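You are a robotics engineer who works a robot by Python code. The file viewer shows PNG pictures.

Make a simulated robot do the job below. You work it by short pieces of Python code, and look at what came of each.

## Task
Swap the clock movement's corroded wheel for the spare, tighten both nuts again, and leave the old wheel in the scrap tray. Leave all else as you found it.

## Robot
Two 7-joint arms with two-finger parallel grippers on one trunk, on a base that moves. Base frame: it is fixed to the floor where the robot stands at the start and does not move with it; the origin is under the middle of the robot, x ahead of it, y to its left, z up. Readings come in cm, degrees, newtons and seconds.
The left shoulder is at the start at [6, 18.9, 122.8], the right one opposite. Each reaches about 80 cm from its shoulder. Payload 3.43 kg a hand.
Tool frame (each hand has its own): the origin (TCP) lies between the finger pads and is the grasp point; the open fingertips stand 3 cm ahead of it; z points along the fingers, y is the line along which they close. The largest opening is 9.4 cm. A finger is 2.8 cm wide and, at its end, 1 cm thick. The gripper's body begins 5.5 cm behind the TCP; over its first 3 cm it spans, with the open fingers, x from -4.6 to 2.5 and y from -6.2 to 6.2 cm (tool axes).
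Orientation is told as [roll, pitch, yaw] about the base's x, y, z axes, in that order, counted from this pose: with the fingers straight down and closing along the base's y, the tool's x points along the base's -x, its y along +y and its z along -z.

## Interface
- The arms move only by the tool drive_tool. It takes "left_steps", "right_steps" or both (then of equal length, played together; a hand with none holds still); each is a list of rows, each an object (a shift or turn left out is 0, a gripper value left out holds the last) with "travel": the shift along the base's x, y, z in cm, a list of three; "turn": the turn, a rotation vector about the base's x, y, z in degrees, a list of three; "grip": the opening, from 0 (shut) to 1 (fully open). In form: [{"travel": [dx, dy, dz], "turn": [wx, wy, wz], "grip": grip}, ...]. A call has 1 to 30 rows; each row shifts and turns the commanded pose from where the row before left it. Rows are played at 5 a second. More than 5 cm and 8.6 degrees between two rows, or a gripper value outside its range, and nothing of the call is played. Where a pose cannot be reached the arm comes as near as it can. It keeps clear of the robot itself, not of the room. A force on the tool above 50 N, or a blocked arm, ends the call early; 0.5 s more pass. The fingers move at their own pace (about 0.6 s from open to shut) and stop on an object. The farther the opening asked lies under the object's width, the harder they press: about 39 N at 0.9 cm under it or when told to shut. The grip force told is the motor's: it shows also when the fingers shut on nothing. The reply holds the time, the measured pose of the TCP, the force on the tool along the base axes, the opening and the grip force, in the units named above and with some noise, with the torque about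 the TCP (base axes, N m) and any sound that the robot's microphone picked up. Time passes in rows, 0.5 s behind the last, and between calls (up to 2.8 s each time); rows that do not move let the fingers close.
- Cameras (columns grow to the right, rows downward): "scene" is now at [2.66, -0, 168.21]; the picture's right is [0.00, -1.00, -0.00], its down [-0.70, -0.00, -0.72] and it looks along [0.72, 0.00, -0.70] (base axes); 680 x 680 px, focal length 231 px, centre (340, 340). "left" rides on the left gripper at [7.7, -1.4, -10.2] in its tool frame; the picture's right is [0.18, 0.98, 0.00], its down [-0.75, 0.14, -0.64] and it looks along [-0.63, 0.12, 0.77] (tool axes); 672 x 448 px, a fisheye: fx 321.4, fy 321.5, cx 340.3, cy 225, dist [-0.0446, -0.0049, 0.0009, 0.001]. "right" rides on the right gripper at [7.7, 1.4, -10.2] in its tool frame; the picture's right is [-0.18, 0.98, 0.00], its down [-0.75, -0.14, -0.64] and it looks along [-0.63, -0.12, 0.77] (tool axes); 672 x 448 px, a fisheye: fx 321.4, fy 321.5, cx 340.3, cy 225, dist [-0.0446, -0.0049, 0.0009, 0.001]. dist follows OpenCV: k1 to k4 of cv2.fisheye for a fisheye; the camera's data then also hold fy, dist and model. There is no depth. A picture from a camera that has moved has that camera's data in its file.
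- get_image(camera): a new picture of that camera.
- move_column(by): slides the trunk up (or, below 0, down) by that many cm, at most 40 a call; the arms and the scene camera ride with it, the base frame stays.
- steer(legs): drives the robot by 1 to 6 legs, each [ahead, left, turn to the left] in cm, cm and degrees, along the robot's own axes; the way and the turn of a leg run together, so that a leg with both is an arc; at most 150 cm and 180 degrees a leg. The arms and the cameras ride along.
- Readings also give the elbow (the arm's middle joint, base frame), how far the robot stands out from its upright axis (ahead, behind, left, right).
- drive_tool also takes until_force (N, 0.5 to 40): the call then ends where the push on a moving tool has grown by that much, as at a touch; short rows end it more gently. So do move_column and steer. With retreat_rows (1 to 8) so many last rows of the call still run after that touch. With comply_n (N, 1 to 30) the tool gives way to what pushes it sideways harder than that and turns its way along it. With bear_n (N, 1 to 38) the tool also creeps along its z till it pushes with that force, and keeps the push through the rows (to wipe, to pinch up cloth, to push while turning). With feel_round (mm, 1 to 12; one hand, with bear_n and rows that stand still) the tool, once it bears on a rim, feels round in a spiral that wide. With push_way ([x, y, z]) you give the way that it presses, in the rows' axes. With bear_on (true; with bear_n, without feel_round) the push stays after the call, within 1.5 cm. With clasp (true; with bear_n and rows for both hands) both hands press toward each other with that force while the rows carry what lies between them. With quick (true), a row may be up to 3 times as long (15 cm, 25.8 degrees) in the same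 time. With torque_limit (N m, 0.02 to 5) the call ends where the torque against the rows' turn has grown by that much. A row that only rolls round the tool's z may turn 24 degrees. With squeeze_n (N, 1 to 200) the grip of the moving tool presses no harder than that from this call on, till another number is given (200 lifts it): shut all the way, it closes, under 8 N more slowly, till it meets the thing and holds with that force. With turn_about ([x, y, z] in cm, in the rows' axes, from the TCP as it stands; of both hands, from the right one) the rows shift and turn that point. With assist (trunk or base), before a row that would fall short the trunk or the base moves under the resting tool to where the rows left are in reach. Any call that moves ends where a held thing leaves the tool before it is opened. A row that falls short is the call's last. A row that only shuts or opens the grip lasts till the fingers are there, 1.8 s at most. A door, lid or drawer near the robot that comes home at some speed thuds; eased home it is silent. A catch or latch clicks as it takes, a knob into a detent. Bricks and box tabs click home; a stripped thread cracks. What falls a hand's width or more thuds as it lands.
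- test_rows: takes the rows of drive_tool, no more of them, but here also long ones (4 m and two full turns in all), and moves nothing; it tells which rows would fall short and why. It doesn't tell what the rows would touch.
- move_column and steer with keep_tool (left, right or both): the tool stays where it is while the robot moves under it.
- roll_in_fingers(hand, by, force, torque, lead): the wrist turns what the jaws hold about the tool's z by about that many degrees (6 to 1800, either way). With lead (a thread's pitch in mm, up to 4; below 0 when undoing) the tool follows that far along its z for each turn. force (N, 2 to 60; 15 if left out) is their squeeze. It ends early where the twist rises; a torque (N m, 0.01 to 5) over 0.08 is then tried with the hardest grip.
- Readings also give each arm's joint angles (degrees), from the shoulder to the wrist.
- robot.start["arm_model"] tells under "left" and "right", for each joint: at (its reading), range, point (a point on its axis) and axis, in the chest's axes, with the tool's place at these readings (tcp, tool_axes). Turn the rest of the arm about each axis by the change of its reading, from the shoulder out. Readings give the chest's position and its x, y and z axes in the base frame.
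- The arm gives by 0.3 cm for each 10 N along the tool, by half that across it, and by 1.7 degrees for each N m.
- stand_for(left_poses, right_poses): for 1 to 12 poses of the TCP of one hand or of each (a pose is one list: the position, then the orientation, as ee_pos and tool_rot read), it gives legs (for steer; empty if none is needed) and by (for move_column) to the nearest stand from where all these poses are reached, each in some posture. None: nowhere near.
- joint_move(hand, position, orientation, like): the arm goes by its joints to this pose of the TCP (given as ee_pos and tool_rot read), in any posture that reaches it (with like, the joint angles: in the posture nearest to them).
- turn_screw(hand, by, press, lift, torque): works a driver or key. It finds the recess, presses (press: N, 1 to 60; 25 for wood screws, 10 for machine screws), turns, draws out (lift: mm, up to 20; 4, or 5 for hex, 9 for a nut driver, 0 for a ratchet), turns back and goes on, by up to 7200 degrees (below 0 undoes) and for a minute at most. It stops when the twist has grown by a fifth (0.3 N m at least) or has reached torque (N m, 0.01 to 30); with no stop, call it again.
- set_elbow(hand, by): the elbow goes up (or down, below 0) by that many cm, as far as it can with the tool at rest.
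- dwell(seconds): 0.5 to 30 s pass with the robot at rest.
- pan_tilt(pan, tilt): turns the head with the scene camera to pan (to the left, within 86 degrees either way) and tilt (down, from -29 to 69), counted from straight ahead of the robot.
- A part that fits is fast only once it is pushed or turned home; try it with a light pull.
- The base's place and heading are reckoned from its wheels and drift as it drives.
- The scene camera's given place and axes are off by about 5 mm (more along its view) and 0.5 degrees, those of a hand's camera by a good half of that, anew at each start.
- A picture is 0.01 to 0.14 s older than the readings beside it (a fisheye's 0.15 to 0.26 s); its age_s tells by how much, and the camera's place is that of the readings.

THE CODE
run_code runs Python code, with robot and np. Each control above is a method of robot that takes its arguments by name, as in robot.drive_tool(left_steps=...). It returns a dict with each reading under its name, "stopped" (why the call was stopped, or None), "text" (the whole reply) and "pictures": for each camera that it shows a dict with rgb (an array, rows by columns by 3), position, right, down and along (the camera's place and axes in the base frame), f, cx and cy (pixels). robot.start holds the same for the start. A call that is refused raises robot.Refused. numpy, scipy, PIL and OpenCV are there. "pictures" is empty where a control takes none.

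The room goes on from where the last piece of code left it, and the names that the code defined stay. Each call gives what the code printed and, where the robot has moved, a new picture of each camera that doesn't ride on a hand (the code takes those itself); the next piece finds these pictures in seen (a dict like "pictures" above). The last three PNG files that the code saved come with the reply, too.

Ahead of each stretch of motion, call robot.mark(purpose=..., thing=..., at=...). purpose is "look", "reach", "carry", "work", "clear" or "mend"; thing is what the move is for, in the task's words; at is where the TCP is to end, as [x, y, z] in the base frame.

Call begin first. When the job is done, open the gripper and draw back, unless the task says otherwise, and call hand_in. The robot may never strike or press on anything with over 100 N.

Request:
begin()

```text
The code runs in /workdir/runs/start0.
clock: 0.0
left_ee_pos: [33.34, 10.62, 102.21]
left_tool_rot: [0.1, 0.0, 0.0]
left_ft_force: [0.7, -0.1, -0.9]
left_moment: [-0.01, 0.01, 0.01]
left_gripper_width: 9.37
left_gripper_force: 0.1
left_joint angles: [-16.9, 14.2, 28.2, 120.3, 0.0, 17.2, 16.9]
left_elbow: [22.62, 14.05, 147.69]
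right_ee_pos: [32.39, -13.1, 97.0]
right_tool_rot: [0.1, 0.1, 0.0]
right_ft_force: [-0.6, 0.1, 0.7]
right_moment: [0.0, 0.03, -0.02]
right_gripper_width: 9.41
right_gripper_force: 0.0
right_joint angles: [-12.4, 21.4, 32.0, 120.4, 0.0, 6.2, 12.5]
right_elbow: [25.86, -14.65, 144.33]
trunk travel left (down, up): [-80.0, 19.0]
robot x, y, heading: [0.3, 0.03, -0.2]
stands out: [38.3, 23.0, 27.1, 26.7]
chest position: [0.12, 0.06, 122.77]
chest axes: [[1.0, 0.0, -0.0013], [0.0, 1.0, 0.0001], [0.0013, -0.0001, 1.0]]
head pan, tilt: [0.1, 44.2]
at 0 s; pictures: scene
```

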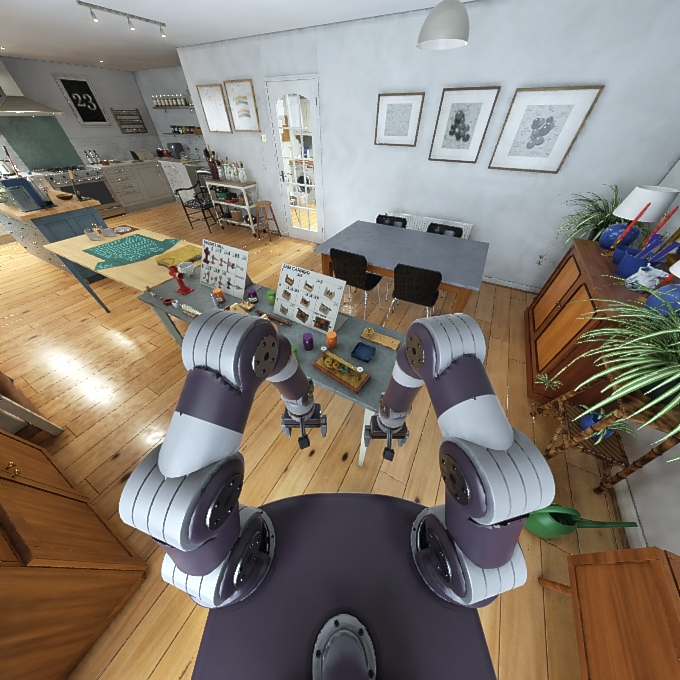

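```python
from PIL import Image
import cv2, json
print({k:(v if k not in ('pictures','text','arm_model') else type(v)) for k,v in robot.start.items()})
print(robot.start['arm_model'])
p=robot.start['pictures']['scene']
print({k:v for k,v in p.items() if k!='rgb'})
def crop(rgb,x0,y0,x1,y1,s,name):
    im=Image.fromarray(rgb).crop((x0,y0,x1,y1)).resize((int((x1-x0)*s),int((y1-y0)*s)),Image.BICUBIC); im.save(name); 
crop(p['rgb'],260,250,420,420,6,'a.png')
l=robot.get_image(camera='left'); r=robot.get_image(camera='right')
print(l.keys())
Image.fromarray(l['pictures']['left']['rgb']).save('l.png')
Image.fromarray(r['pictures']['right']['rgb']).save('r.png')
print({k:v for k,v in l['pictures']['left'].items() if k!='rgb'})
```

```text
{'stopped': None, 'text': <class 'str'>, 'clock': 0.0, 'left_ee_pos': [33.34, 10.62, 102.21], 'left_tool_rot': [0.1, 0.0, 0.0], 'left_ft_force': [0.7, -0.1, -0.9], 'left_moment': [-0.01, 0.01, 0.01], 'left_gripper_width': 9.37, 'left_gripper_force': 0.1, 'left_joint angles': [-16.9, 14.2, 28.2, 120.3, 0.0, 17.2, 16.9], 'left_elbow': [22.62, 14.05, 147.69], 'right_ee_pos': [32.39, -13.1, 97.0], 'right_tool_rot': [0.1, 0.1, 0.0], 'right_ft_force': [-0.6, 0.1, 0.7], 'right_moment': [0.0, 0.03, -0.02], 'right_gripper_width': 9.41, 'right_gripper_force': 0.0, 'right_joint angles': [-12.4, 21.4, 32.0, 120.4, 0.0, 6.2, 12.5], 'right_elbow': [25.86, -14.65, 144.33], 'trunk travel left (down, up)': [-80.0, 19.0], 'robot x, y, heading': [0.3, 0.03, -0.2], 'stands out': [38.3, 23.0, 27.1, 26.7], 'chest position': [0.12, 0.06, 122.77], 'chest axes': [[1.0, 0.0, -0.0013], [0.0, 1.0, 0.0001], [0.0013, -0.0001, 1.0]], 'head pan, tilt': [0.1, 44.2], 'pictures': <class 'dict'>, 'arm_model': <class 'dict'>}
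{'left': {'at': [-16.91, 14.23, 28.23, 120.34, -0.02, 17.19, 16.93], 'range': [[-129.0, 129.0], [-18.0, 155.0], [-26.0, 95.0], [2.0, 147.0], [-164.0, 164.0], [-115.0, 55.0], [-172.0, 172.0]], 'point': [[5.86, 18.89, -9.95], [5.84, 18.89, 0.05], [9.56, 17.75, 15.44], [22.25, 13.89, 24.83], [27.88, 12.18, 17.59], [33.1, 10.6, 0.03], [33.11, 10.6, -6.97]], 'axis': [[-0.0013, 0.0001, 1.0], [0.2909, 0.9567, 0.0003], [0.2909, 0.9567, 0.0003], [0.2909, 0.9567, 0.0003], [-0.2841, 0.0861, 0.9549], [0.2913, 0.9566, 0.0004], [-0.0014, 0.0, 1.0]], 'slides': [False, False, False, False, False, False, False], 'tcp': [33.13, 10.6, -20.47], 'tool_axes': [[-1.0, 0.0, -0.0014], [0.0, 1.0, 0.0], [0.0014, 0.0, -1.0]]}, 'right': {'at': [-12.44, 21.42, 32.03, 120.36, -0.03, 6.2, 12.47], 'range': [[-129.0, 129.0], [-18.0, 155.0], [-26.0, 95.0], [2.0, 147.0], [-164.0, 164.0], [-115.0, 55.0], [-172.0, 172.0]], 'point': [[5.86, -18.88, -9.95], [5.84, -18.88, 0.05], [11.49, -17.63, 14.84], [25.95, -14.43, 21.52], [30.24, -13.49, 13.3], [32.2, -13.06, -4.98], [32.21, -13.06, -11.98]], 'axis': [[0.0013, -0.0001, -1.0], [-0.2155, 0.9765, -0.0003], [-0.2155, 0.9765, -0.0003], [-0.2155, 0.9765, -0.0003], [0.1067, 0.0232, -0.994], [-0.2159, 0.9764, -0.0004], [0.0013, -0.0001, -1.0]], 'slides': [False, False, False, False, False, False, False], 'tcp': [32.23, -13.06, -25.48], 'tool_axes': [[-1.0, 0.0, -0.0013], [0.0, 1.0, -0.0001], [0.0013, -0.0001, -1.0]]}}
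{'position': array([  2.66,  -0.  , 168.21]), 'right': array([ 1.6e-03, -1.0e+00, -1.0e-04]), 'down': array([-0.698 , -0.0011, -0.7161]), 'along': array([ 0.7161,  0.0012, -0.698 ]), 'f': 231.0, 'cx': 340.0, 'cy': 340.0, 'age_s': 0.024}
dict_keys(['stopped', 'text', 'taken', 'pictures'])
{'position': array([ 25.72,   9.22, 112.42]), 'right': array([-0.1823,  0.9832,  0.0017]), 'down': array([0.7548, 0.1389, 0.6411]), 'along': array([ 0.6301,  0.1182, -0.7675]), 'f': 321.4, 'cx': 340.3, 'cy': 225.0, 'fy': 321.5, 'dist': array([-0.0446, -0.0049,  0.0009,  0.001 ]), 'model': 'fisheye', 'age_s': 0.227}
at 0 s; pictures: a.png, l.png, r.png
```

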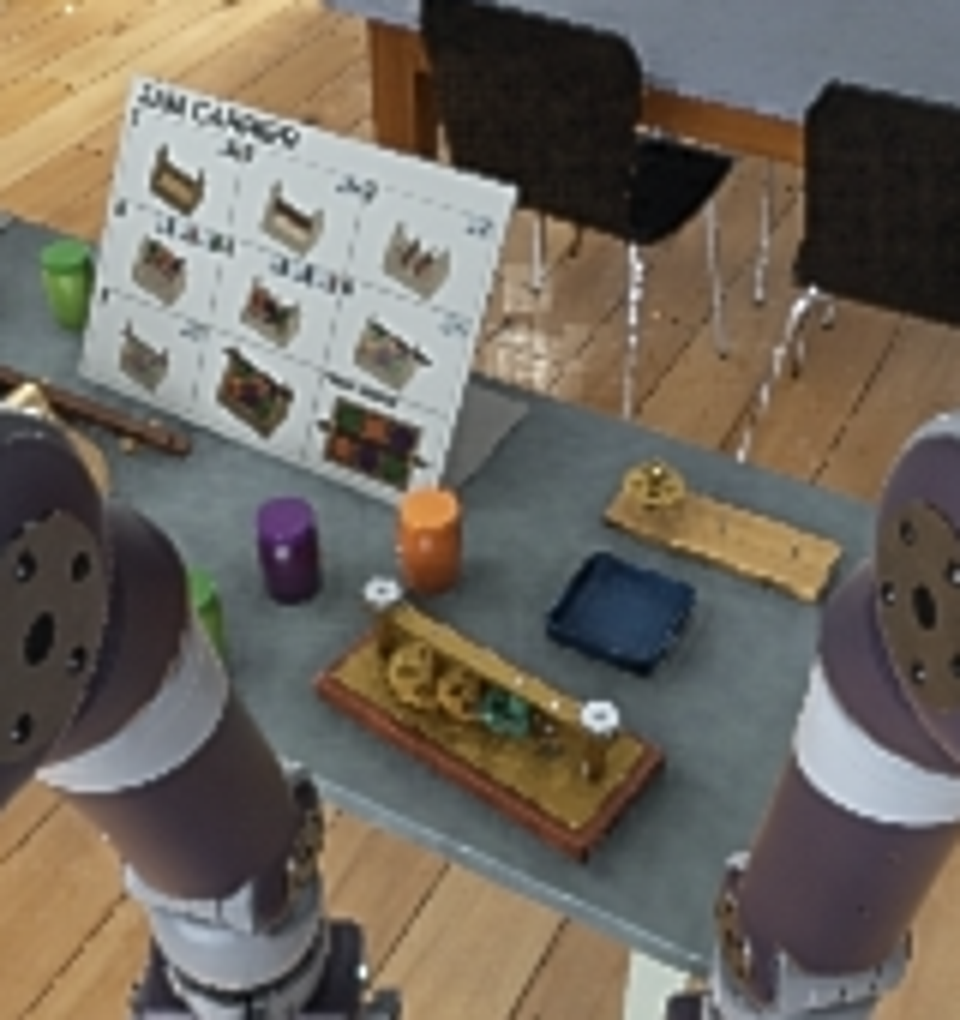

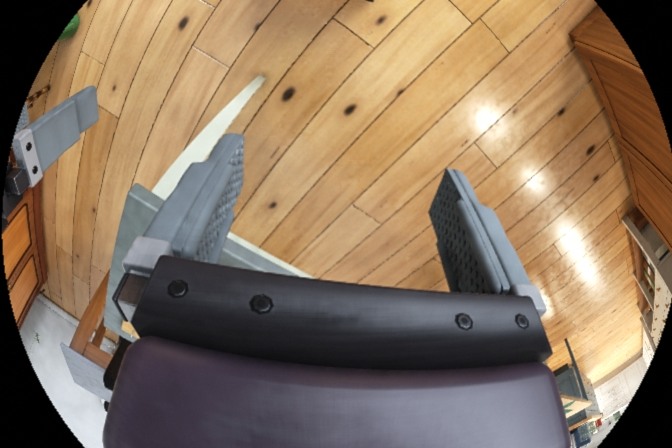

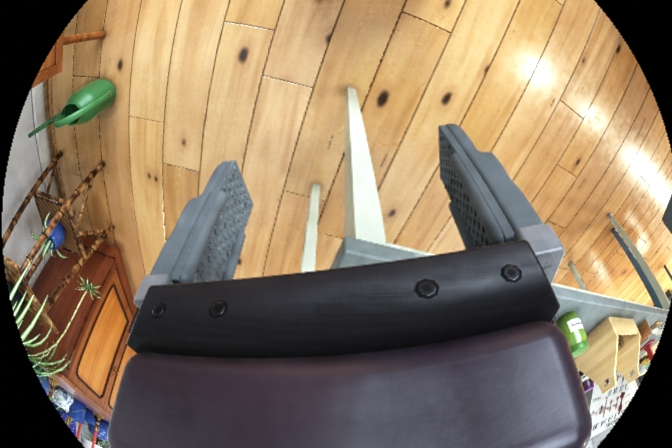

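```python
from scipy.spatial.transform import Rotation as Rot
np.set_printoptions(precision=3,suppress=True)
def ray(c,u,v):
    if c.get('model')=='fisheye':
        K=np.array([[c['f'],0,c['cx']],[0,c['fy'],c['cy']],[0,0,1.]])
        a=(u-c['cx'])/c['f']; b=(v-c['cy'])/c['fy']; td=np.hypot(a,b); th=td; k=c['dist']
        for _ in range(30):
            th=td/(1+k[0]*th**2+k[1]*th**4+k[2]*th**6+k[3]*th**8)
        s=np.sin(th)/max(td,1e-12); d=np.array([a*s,b*s,np.cos(th)])
    else:
        d=np.array([(u-c['cx'])/c['f'],(v-c['cy'])/c['f'],1.])
    w=d[0]*c['right']+d[1]*c['down']+d[2]*c['along']
    return w/np.linalg.norm(w)
def proj(c,P):
    P=np.atleast_2d(np.array(P,float))-c['position']
    x=P@c['right'];y=P@c['down'];z=P@c['along']
    if c.get('model')=='fisheye':
        r=np.hypot(x,y); th=np.arctan2(r,z); k=c['dist']
        td=th*(1+k[0]*th**2+k[1]*th**4+k[2]*th**6+k[3]*th**8)
        o=np.c_[c['cx']+c['f']*td*x/r,c['cy']+c['fy']*td*y/r]
    else: o=np.c_[c['cx']+c['f']*x/z,c['cy']+c['f']*y/z]
    return o if len(o)>1 else o[0]
def onz(c,u,v,z):
    d=ray(c,u,v); return c['position']+d*(z-c['position'][2])/d[2]
def tri(obs):
    A=np.zeros((3,3));b=np.zeros(3)
    for c,u,v in obs:
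        d=ray(c,u,v);M=np.eye(3)-np.outer(d,d);A+=M;b+=M@c['position']
    P=np.linalg.solve(A,b)
    return P,[np.round(proj(c,P)-[u,v],1) for c,u,v in obs]
S0=p;L0=l['pictures']['left'];R0=r['pictures']['right']
crop(p['rgb'],330,380,410,480,8,'a.png')
crop(p['rgb'],120,220,420,440,3.3,'b.png')
print(onz(S0,361,466,0),onz(L0,261,76,0),onz(R0,351,88,0))
print(tri([(L0,133,184),(R0,345,238)]))
```

```text
[ 54.504 -13.954   0.   ] [ 55.167 -13.844   0.   ] [ 54.243 -13.129   0.   ]
(array([ 49.701, -15.488,  80.082]), [array([ 0.8, -2.6]), array([-0.1,  3.3])])
at 0 s; pictures: a.png, b.png
```

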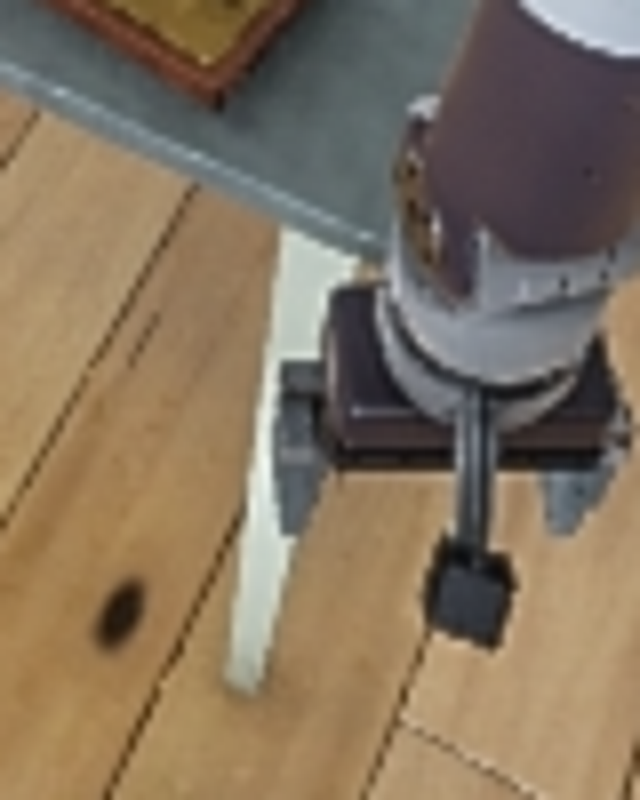

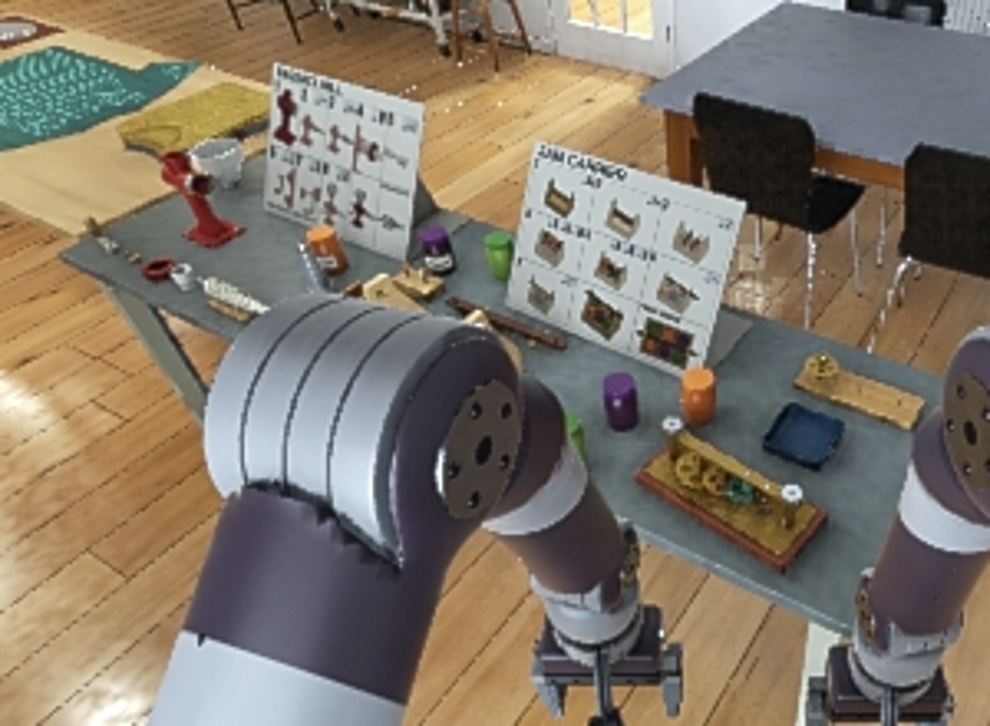

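```python
def A(u,v): return (260+u/6-0.5,250+v/6-0.5)
for z in (76,80):
  print('z',z)
  for n,(u,v),dz in [('edge1',(300,775),0),('edge2',(700,965),0),('base FL',(318,685),2),('base FR',(584,845),2),('base BR',(665,755),2),('nutL',(381,590),9),('nutR',(600,714),9),('green',(508,712),4),('tray',(622,612),1),('spare',(654,484),3),('strip FL',(603,520),0),('strip FR',(815,600),0),('strip BR',(843,548),1),('orange',(430,570),2),('purple',(292,580),2),('back1',(480,375),0),('back2',(870,520),0)]:
    print(n,onz(S0,*A(u,v),z+dz))
  print('far-left',onz(S0,138,297.5,z))
print(tri([(L0,133,184),(R0,345,238)]))
```

```text
z 76
edge1 [70.201 15.001 76.   ]
edge2 [ 53.376 -15.673  76.   ]
base FL [78.022 14.05  78.   ]
base FR [62.247 -7.596 78.   ]
base BR [ 70.752 -14.554  78.   ]
nutL [82.418  8.612 85.   ]
nutR [69.337 -8.82  85.   ]
green [73.539 -1.906 80.   ]
tray [ 87.387 -12.326  77.   ]
spare [102.358 -16.322  79.   ]
strip FL [100.474 -11.472  76.   ]
strip FR [ 89.838 -30.216  76.   ]
strip BR [ 95.613 -33.659  77.   ]
orange [91.666  4.995 78.   ]
purple [90.372 17.483 78.   ]
back1 [123.46    0.528  76.   ]
back2 [100.512 -37.36   76.   ]
far-left [139.978 142.65   76.   ]
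z 80
edge1 [67.271 14.35  80.   ]
edge2 [ 51.176 -14.993  80.   ]
base FL [74.681 13.427 82.   ]
base FR [59.605 -7.259 82.   ]
base BR [ 67.732 -13.908  82.   ]
nutL [78.584  8.198 89.   ]
nutR [66.132 -8.396 89.   ]
green [70.324 -1.82  84.   ]
tray [ 83.671 -11.785  81.   ]
spare [ 97.888 -15.59   83.   ]
strip FL [ 96.231 -10.974  80.   ]
strip FR [ 86.057 -28.905  80.   ]
strip BR [ 91.537 -32.183  81.   ]
orange [87.719  4.773 82.   ]
purple [86.483 16.708 82.   ]
back1 [118.22    0.505  80.   ]
back2 [ 96.268 -35.74   80.   ]
far-left [134.021 136.462  80.   ]
(array([ 49.701, -15.488,  80.082]), [array([ 0.8, -2.6]), array([-0.1,  3.3])])
at 0 s; pictures: none, as the robot has not moved
```

```python
print('far leg',onz(R0,316,184,0),'black',onz(L0,367,1,10),onz(L0,367,1,25))
for n,uv in [('can',(530,530)),('can2',(560,506)),('stand',(533,413)),('stand2',(598,492)),('leg small',(540,580))]:
    print(n,onz(S0,*uv,0))
lp=[[77.5,8,92,0,0,0],[71,0,91,0,0,0],[71,0,100,0,0,0]]
rp=[[65.2,-8.3,92,0,0,0],[69.5,-1.8,86,0,0,0],[82.5,-11.6,85,0,0,0],[96.6,-15.4,85,0,0,0],[89,-26,85,0,0,0]]
print(robot.stand_for(left_poses=lp,right_poses=rp))
crop(L0['rgb'],300,0,440,60,6,'a.png')
crop(R0['rgb'],250,60,672,448,2.4,'b.png')
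```

```text
far leg [ 90.42  -33.411   0.   ] black [22.249 16.903 10.   ] [22.757 15.778 25.   ]
can [  21.388 -107.456    0.   ]
can2 [  32.625 -132.046    0.   ]
stand [  93.073 -151.88     0.   ]
stand2 [  39.86  -160.599    0.   ]
leg small [   1.761 -100.983    0.   ]
{'stopped': None, 'text': 'legs: None\nby: None', 'legs': None, 'by': None, 'pictures': {}}
at 0 s; pictures: scene, a.png, b.png
```

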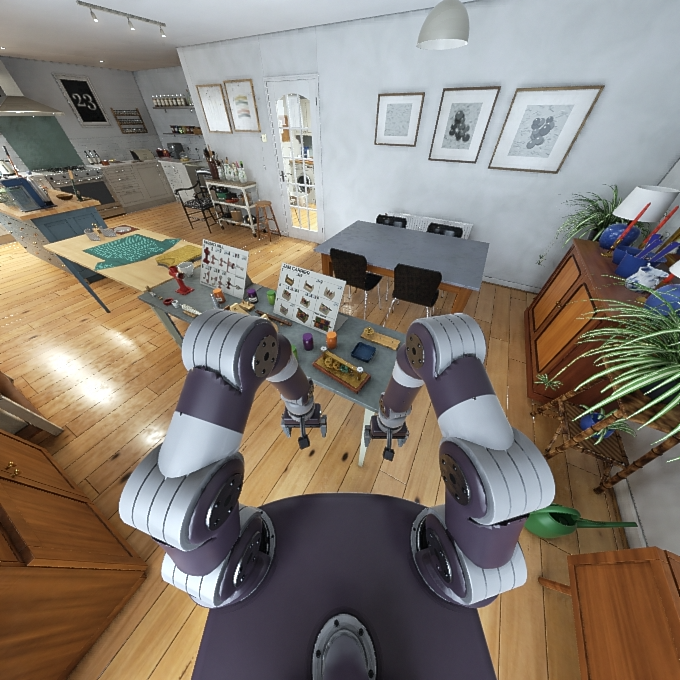

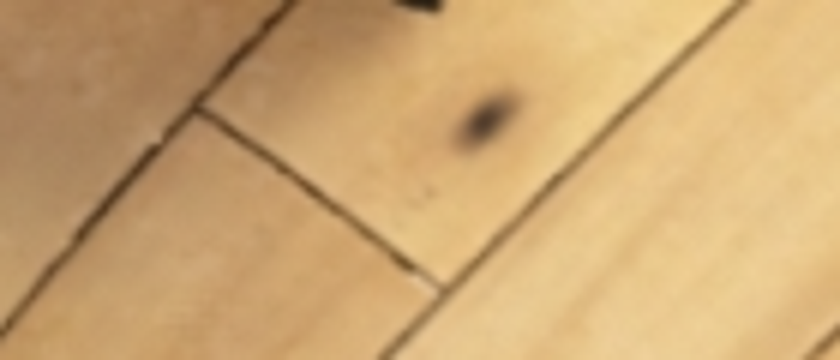

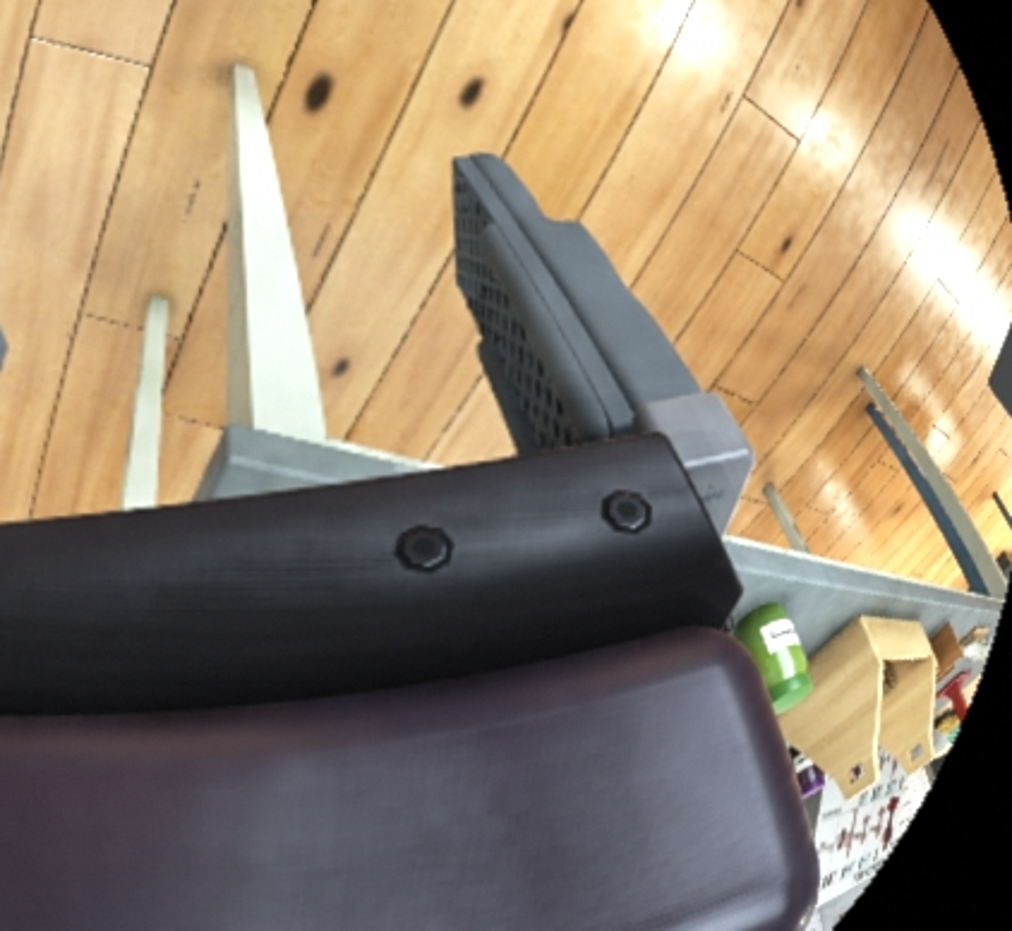

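```python
th=np.radians(61.3); n_=np.array([np.cos(th-np.pi/2),np.sin(th-np.pi/2)]); t_=np.array([np.cos(th),np.sin(th)])
goal=69*n_-14.5*t_
x0,y0,h0=robot.start['robot x, y, heading']; h0=np.radians(h0)
D=goal-[x0,y0]; dth=th-h0
Larc=np.linalg.norm(D)*(dth/2)/np.sin(dth/2); ang=np.arctan2(D[1],D[0])-h0-dth/2
leg=[float(Larc*np.cos(ang)),float(Larc*np.sin(ang)),float(np.degrees(dth))]
print(goal,leg)
robot.mark(purpose='reach',thing='clock movement',at=[60.3,-11.5,102.2])
res=robot.steer(legs=[leg]); print(res['text'])
def shot(cam,name=None,s=1.5):
    c=robot.get_image(camera=cam)['pictures'][cam]
    if name: crop(c['rgb'],0,0,c['rgb'].shape[1],c['rgb'].shape[0],s,name)
    return c
L1=shot('left','l.png');R1=shot('right','r.png')
```

```text
[ 53.56  -45.854] [23.663985327295187, -69.89343931311392, 61.50000000000001]
clock: 4.2
left_ee_pos: [60.39, -11.04, 102.21]
left_tool_rot: [0.0, 0.1, 61.6]
left_ft_force: [0.1, -0.9, 0.8]
left_moment: [0.0, -0.01, 0.06]
left_gripper_width: 9.37
left_gripper_force: 0.1
left_joint angles: [-16.9, 14.2, 28.2, 120.3, 0.0, 17.3, 16.9]
left_elbow: [52.22, -19.35, 147.65]
right_ee_pos: [80.75, -23.25, 97.08]
right_tool_rot: [0.0, 0.1, 61.6]
right_ft_force: [0.3, -0.4, 0.7]
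right_moment: [-0.04, -0.01, -0.03]
right_gripper_width: 9.41
right_gripper_force: 0.0
right_joint angles: [-12.4, 21.4, 32.0, 120.3, 0.1, 6.3, 12.3]
right_elbow: [79.37, -29.59, 144.29]
trunk travel left (down, up): [-80.0, 19.0]
robot x, y, heading: [53.98, -45.42, 61.7]
stands out: [38.3, 25.0, 27.1, 26.6]
chest position: [53.92, -45.56, 122.75]
chest axes: [[0.4756, 0.8796, -0.001], [-0.8796, 0.4756, -0.0007], [-0.0002, 0.0012, 1.0]]
head pan, tilt: [0.1, 44.2]
cut short: leg 1
at 4 s; pictures: scene, l.png, r.png
```

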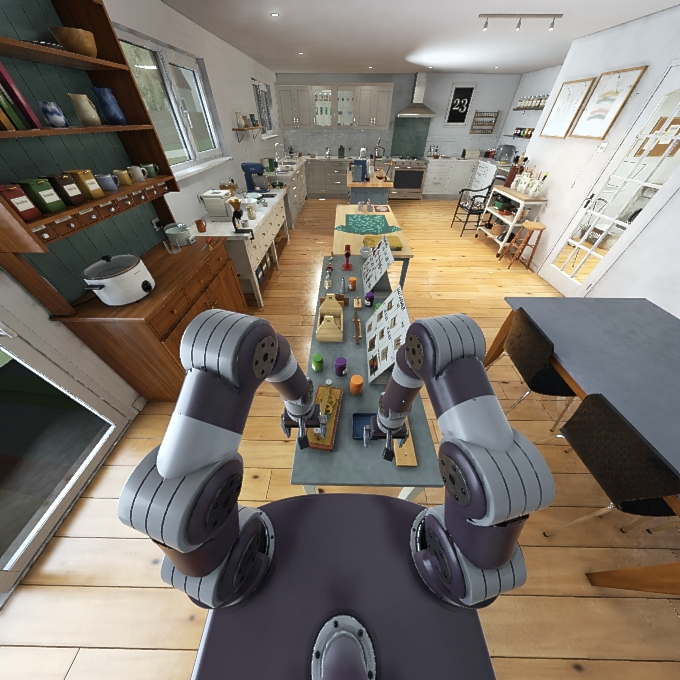

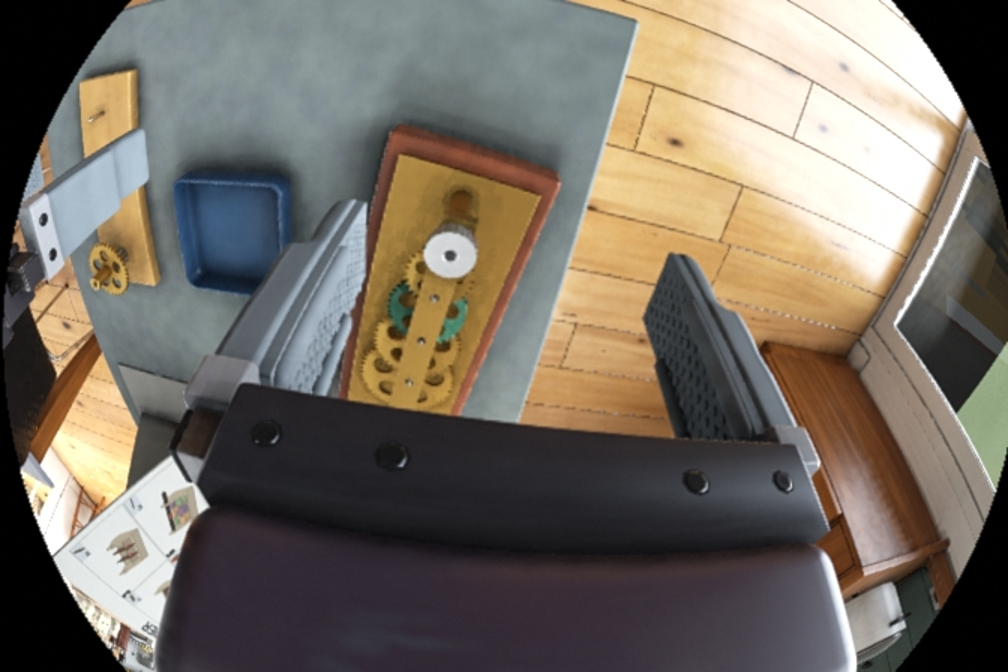

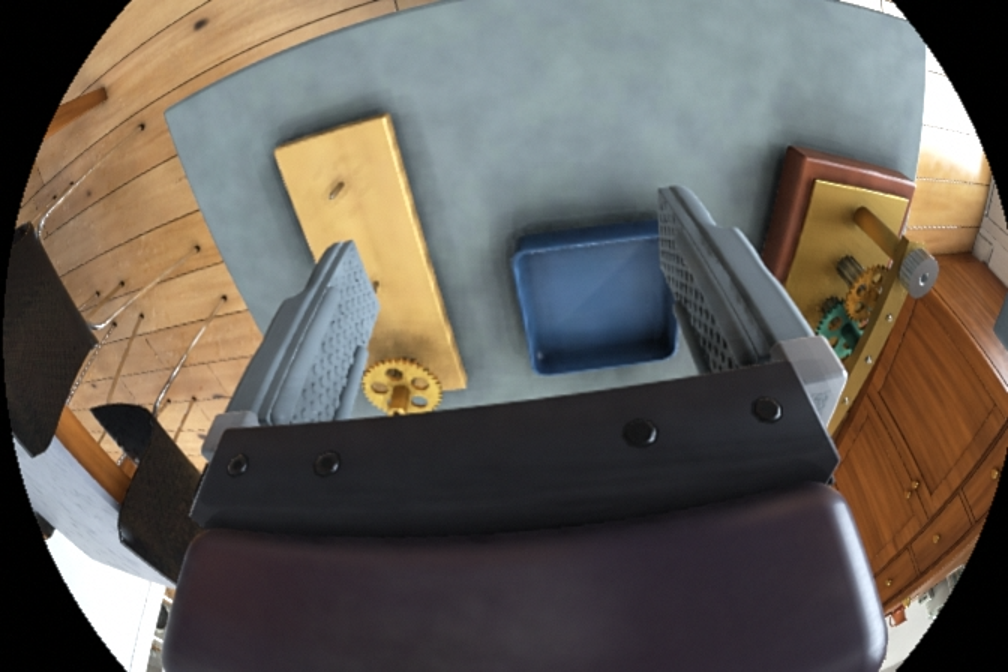

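```python
print(res['stopped'])
def shot(cam,name=None,s=1.5,n=6):
    cs=[robot.get_image(camera=cam)['pictures'][cam] for _ in range(n)]
    c=dict(cs[-1]); c['rgb']=np.clip(np.mean([x['rgb'].astype(float) for x in cs],0)+.5,0,255).astype(np.uint8)
    for k in ('position','right','down','along'): c[k]=np.mean([x[k] for x in cs],0)
    c['spread']=np.std([x['position'] for x in cs],0); c['noise']=np.std([x['rgb'].astype(float) for x in cs],0).mean()
    if name: crop(c['rgb'],0,0,c['rgb'].shape[1],c['rgb'].shape[0],s,name)
    return c
from PIL import ImageDraw
def zoom(c,x0,y0,x1,y1,s,name,pts=None,grid=20):
    im=Image.fromarray(c['rgb']).crop((x0,y0,x1,y1)).resize((int((x1-x0)*s),int((y1-y0)*s)),Image.LANCZOS)
    d=ImageDraw.Draw(im)
    if grid:
        for x in range((x0//grid+1)*grid,x1,grid): X=(x-x0+.5)*s; d.line([(X,0),(X,8)],fill=(255,0,0)); d.text((X+2,8),str(x),fill=(255,0,0))
        for y in range((y0//grid+1)*grid,y1,grid): Y=(y-y0+.5)*s; d.line([(0,Y),(8,Y)],fill=(255,0,0)); d.text((10,Y-5),str(y),fill=(255,0,0))
    if pts is not None:
        for u,v in np.atleast_2d(pts):
            X=(u-x0+.5)*s;Y=(v-y0+.5)*s; d.ellipse([X-1.5,Y-1.5,X+1.5,Y+1.5],fill=(255,0,255))
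    im.save(name)
L1=shot('left');R1=shot('right');S1=shot('scene')
print(L1['spread'],L1['noise'],R1['noise'],S1['noise'])
zoom(L1,220,70,390,290,5,'a.png');zoom(R1,490,85,650,305,5,'b.png');zoom(S1,290,340,440,490,6,'c.png')
```

```text
None
[0. 0. 0.] 5.308772190769388 3.7947711624583 0.668294307050484
at 4 s; pictures: a.png, b.png, c.png
```

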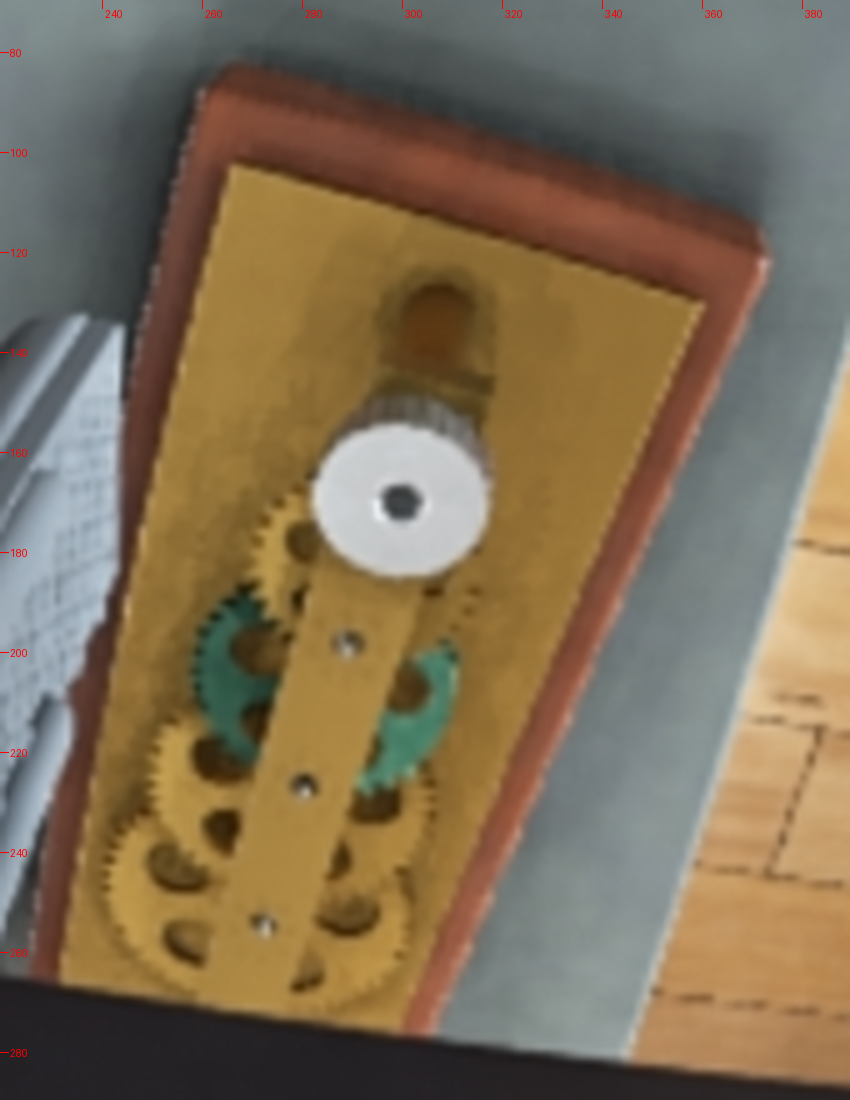

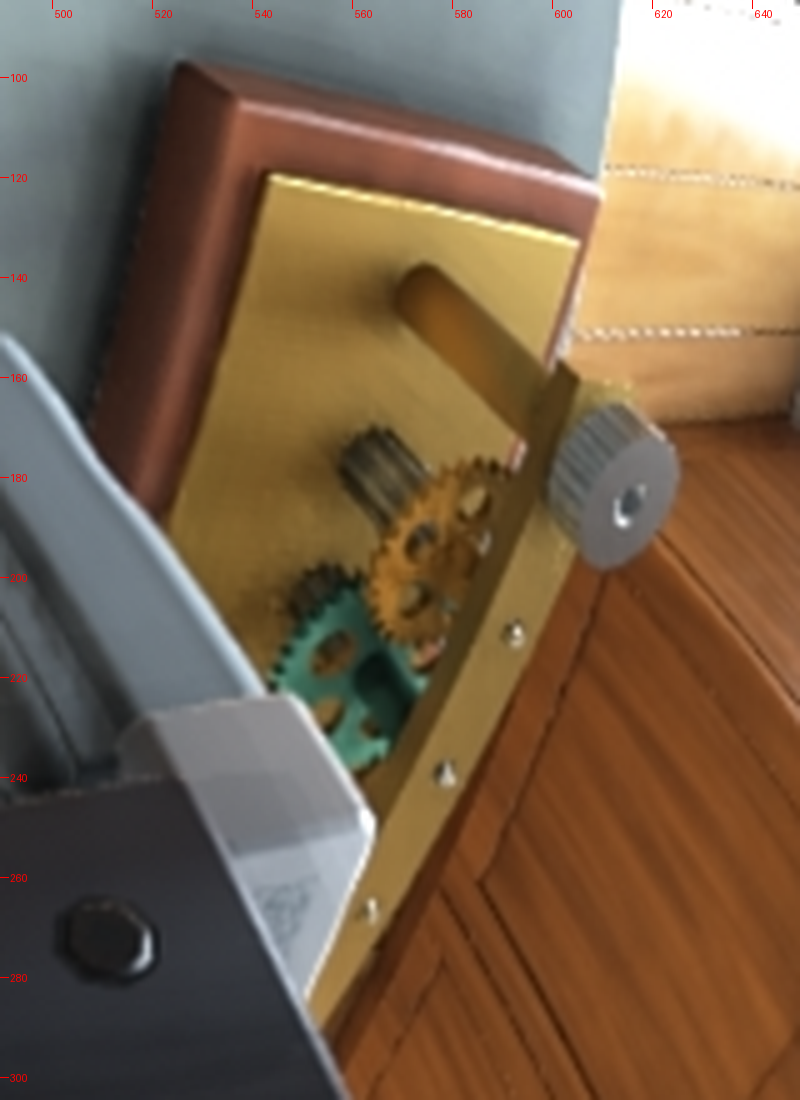

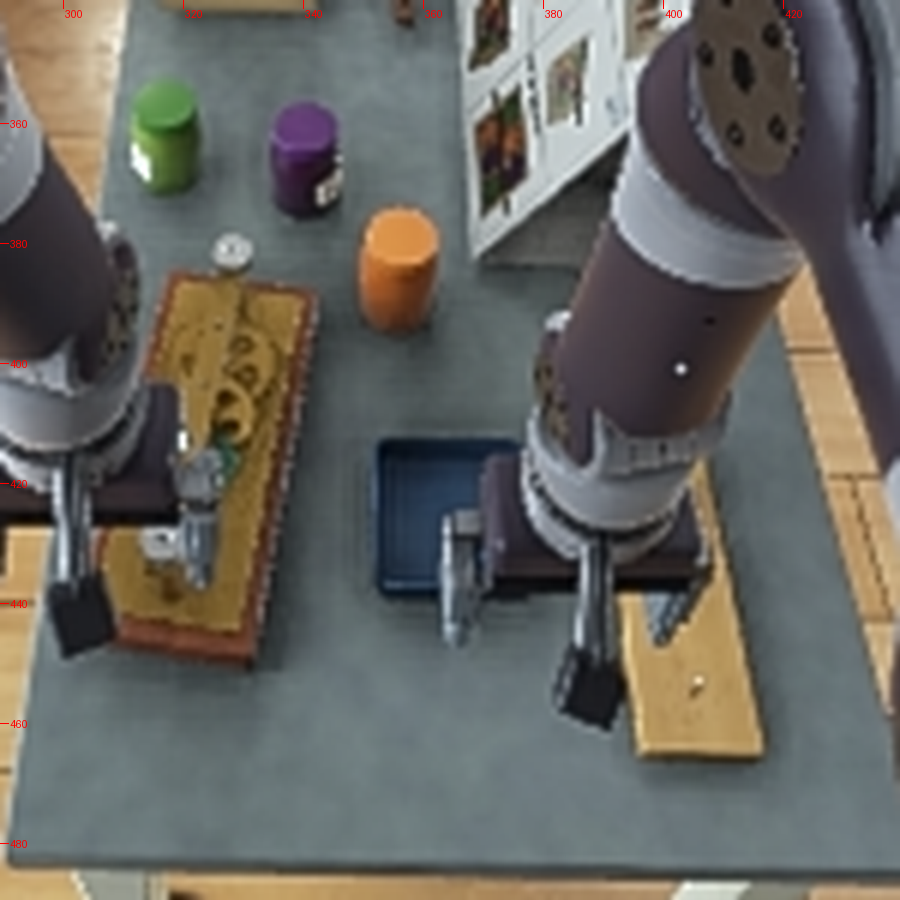

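```python
L1=shot('left',n=16);R1=shot('right',n=16)
zoom(R1,175,65,325,290,5,'a.png');zoom(L1,40,35,130,210,6,'b.png')
obs={'nutN':[(L1,299.3,169.8),(R1,615.3,184.8)],'pin1':[(L1,288.7,198),(R1,591.9,211.2)],'pin2':[(L1,280,226.4),(R1,578.3,238.9)],'pin3':[(L1,272,254.2),(R1,563.2,266.4)],
'plateR':[(L1,265.3,102),(R1,543,118.8)],'plateL':[(L1,359.8,129.6),(R1,605,132.4)]}
for k,o in obs.items(): print(k,tri(o))
zoom(R1,530,150,630,280,8,'c.png')
```

```text
nutN (array([64.505, -8.263, 91.802]), [array([ 0.5, -1.6]), array([-0.1,  1.5])])
pin1 (array([66.806, -5.338, 90.483]), [array([ 0.5, -1.4]), array([-0.1,  1.4])])
pin2 (array([68.821, -2.702, 90.457]), [array([ 0.5, -1.5]), array([-0.1,  1.6])])
pin3 (array([71.103,  0.307, 90.434]), [array([ 0.6, -1.7]), array([-0.1,  1.8])])
plateR (array([ 67.029, -12.584,  84.836]), [array([ 0.5, -1.8]), array([-0. ,  1.9])])
plateL (array([59.824, -6.993, 84.666]), [array([ 0.3, -0.9]), array([-0. ,  0.9])])
at 4 s; pictures: a.png, b.png, c.png
```

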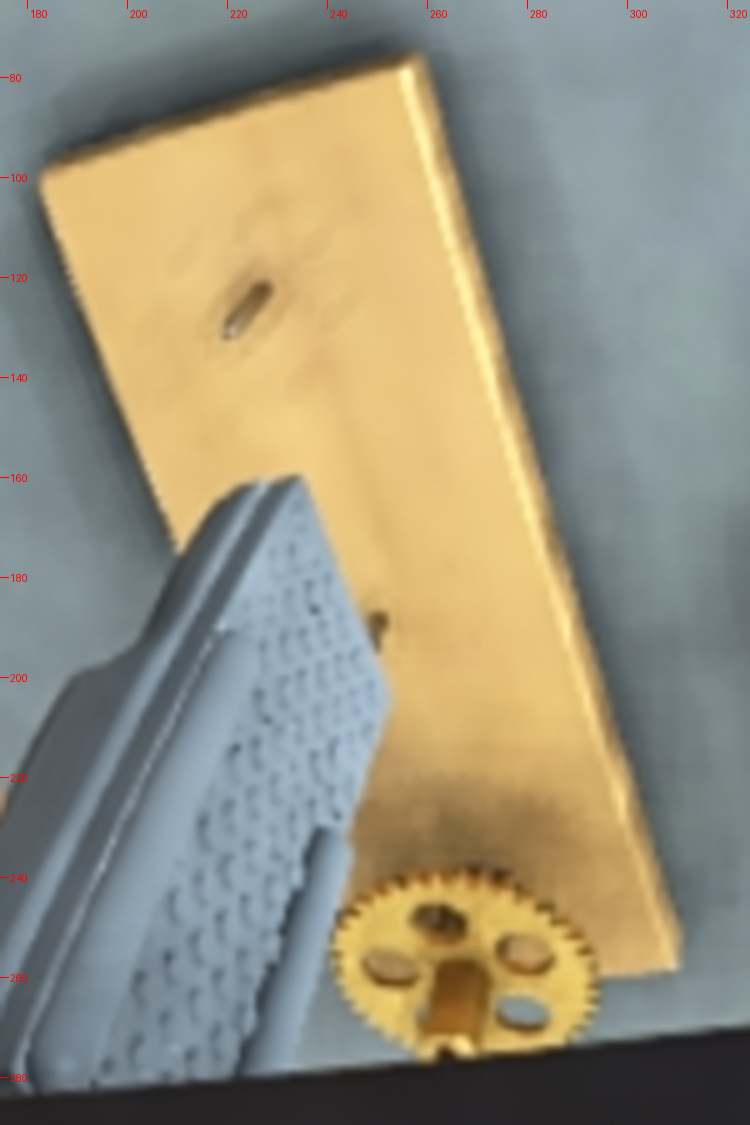

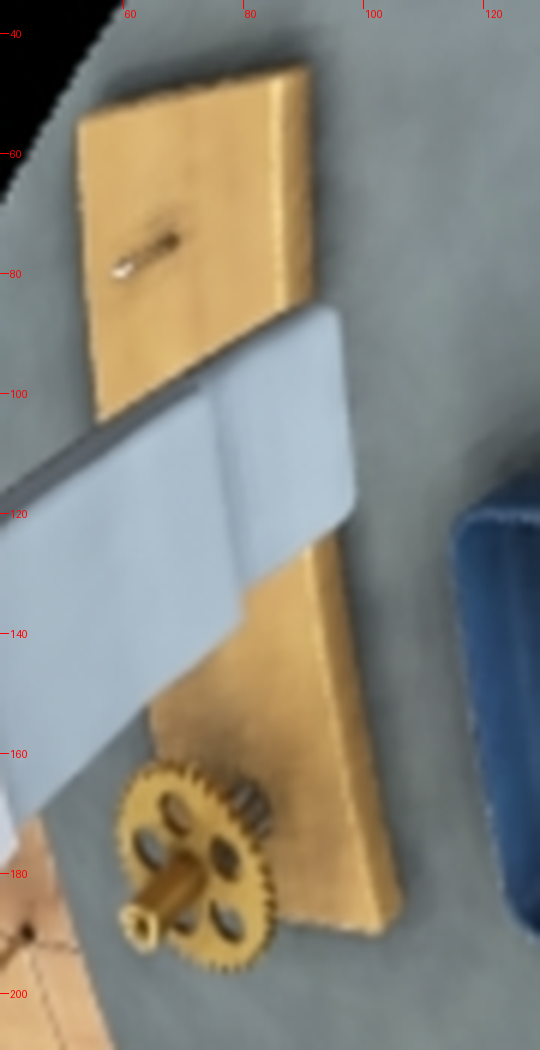

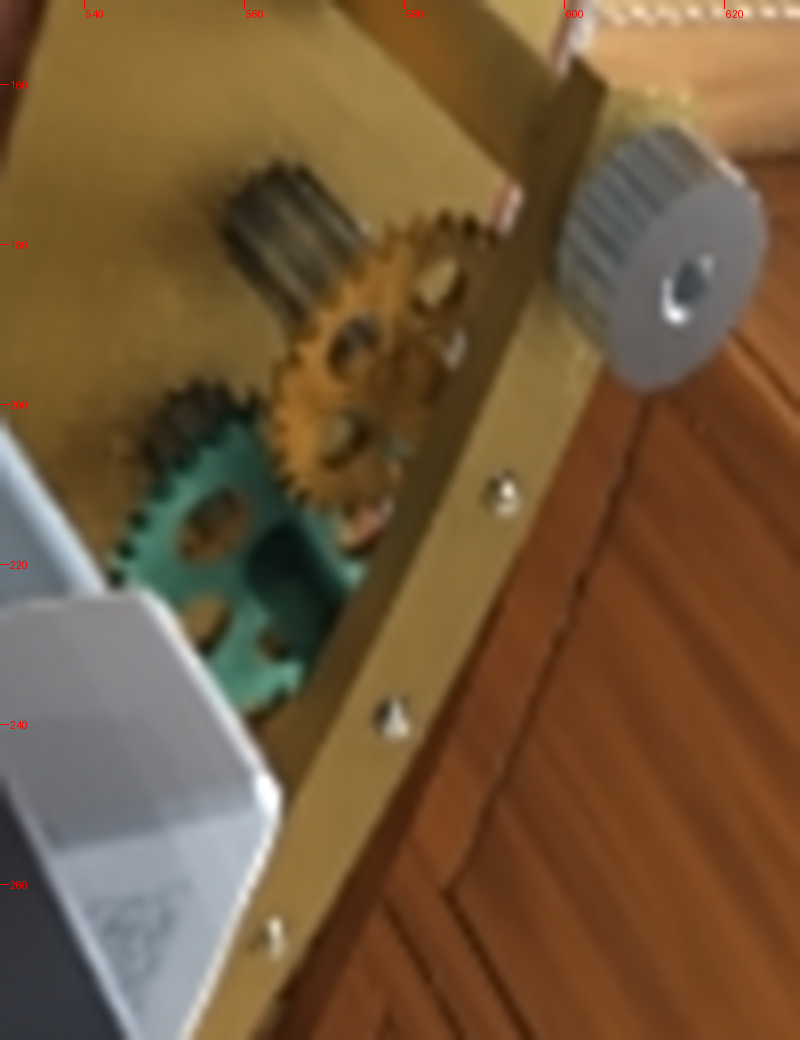

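```python
R00=np.diag([-1.,1,-1])
def Rtool(rpy): return Rot.from_euler('xyz',rpy,degrees=True).as_matrix()@R00
def camtool(c,pos,rpy):
    R=Rtool(rpy); return dict(c,position=R.T@(c['position']-pos),right=R.T@c['right'],down=R.T@c['down'],along=R.T@c['along'])
for h,cs in (('left',[(L0,robot.start),(L1,res)]),('right',[(R0,robot.start),(R1,res)])):
    for c,rr in cs:
        ct=camtool(c,np.array(rr[h+'_ee_pos']),rr[h+'_tool_rot']); print(h,ct['position'],ct['right'],ct['down'],ct['along'])
CL=camtool(L1,np.array(res['left_ee_pos']),res['left_tool_rot']);CR=camtool(R1,np.array(res['right_ee_pos']),res['right_tool_rot'])
def tips(w): return [[x,y,3] for y in(-w/2,w/2) for x in (1.4,-1.4)]
print(proj(CL,tips(9.37)),proj(CR,tips(9.41)))
def zim(c,x0,y0,x1,y1,s,pts=None,grid=10):
    zoom(c,x0,y0,x1,y1,s,'/tmp/z.png',pts,grid); return Image.open('/tmp/z.png').copy()
def side(ims,name):
    W=sum(i.width for i in ims);H=max(i.height for i in ims);o=Image.new('RGB',(W,H));x=0
    for i in ims:o.paste(i,(x,0));x+=i.width
    o.save(name)
L0=dict(L0);R0=dict(R0)
side([zim(L1,190,120,260,220,7,proj(CL,tips(9.37))),zim(L1,415,150,485,250,7,proj(CL,tips(9.37)))],'a.png')
side([zim(R1,195,145,265,245,7,proj(CR,tips(9.41))),zim(R1,425,110,495,210,7,proj(CR,tips(9.41)))],'b.png')
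side([zim(L0,190,120,260,220,7,proj(CL,tips(9.37))),zim(R0,425,110,495,210,7,proj(CR,tips(9.41)))],'c.png')
```

```text
left [  7.62   -1.382 -10.212] [0.182 0.983 0.   ] [-0.755  0.14  -0.641] [-0.63   0.117  0.768]
left [  7.792  -1.475 -10.326] [0.184 0.983 0.002] [-0.753  0.143 -0.642] [-0.631  0.117  0.767]
right [  7.678   1.748 -10.384] [-0.184  0.983  0.001] [-0.753 -0.141 -0.643] [-0.632 -0.119  0.766]
right [  7.439   1.467 -10.337] [-0.184  0.983  0.002] [-0.753 -0.14  -0.643] [-0.631 -0.12   0.766]
[[246.942 133.948]
 [245.216 183.813]
 [440.348 166.637]
 [422.418 210.944]] [[238.943 160.035]
 [256.961 205.224]
 [435.059 126.942]
 [436.902 177.824]]
at 4 s; pictures: b.png, z.png, c.png
```

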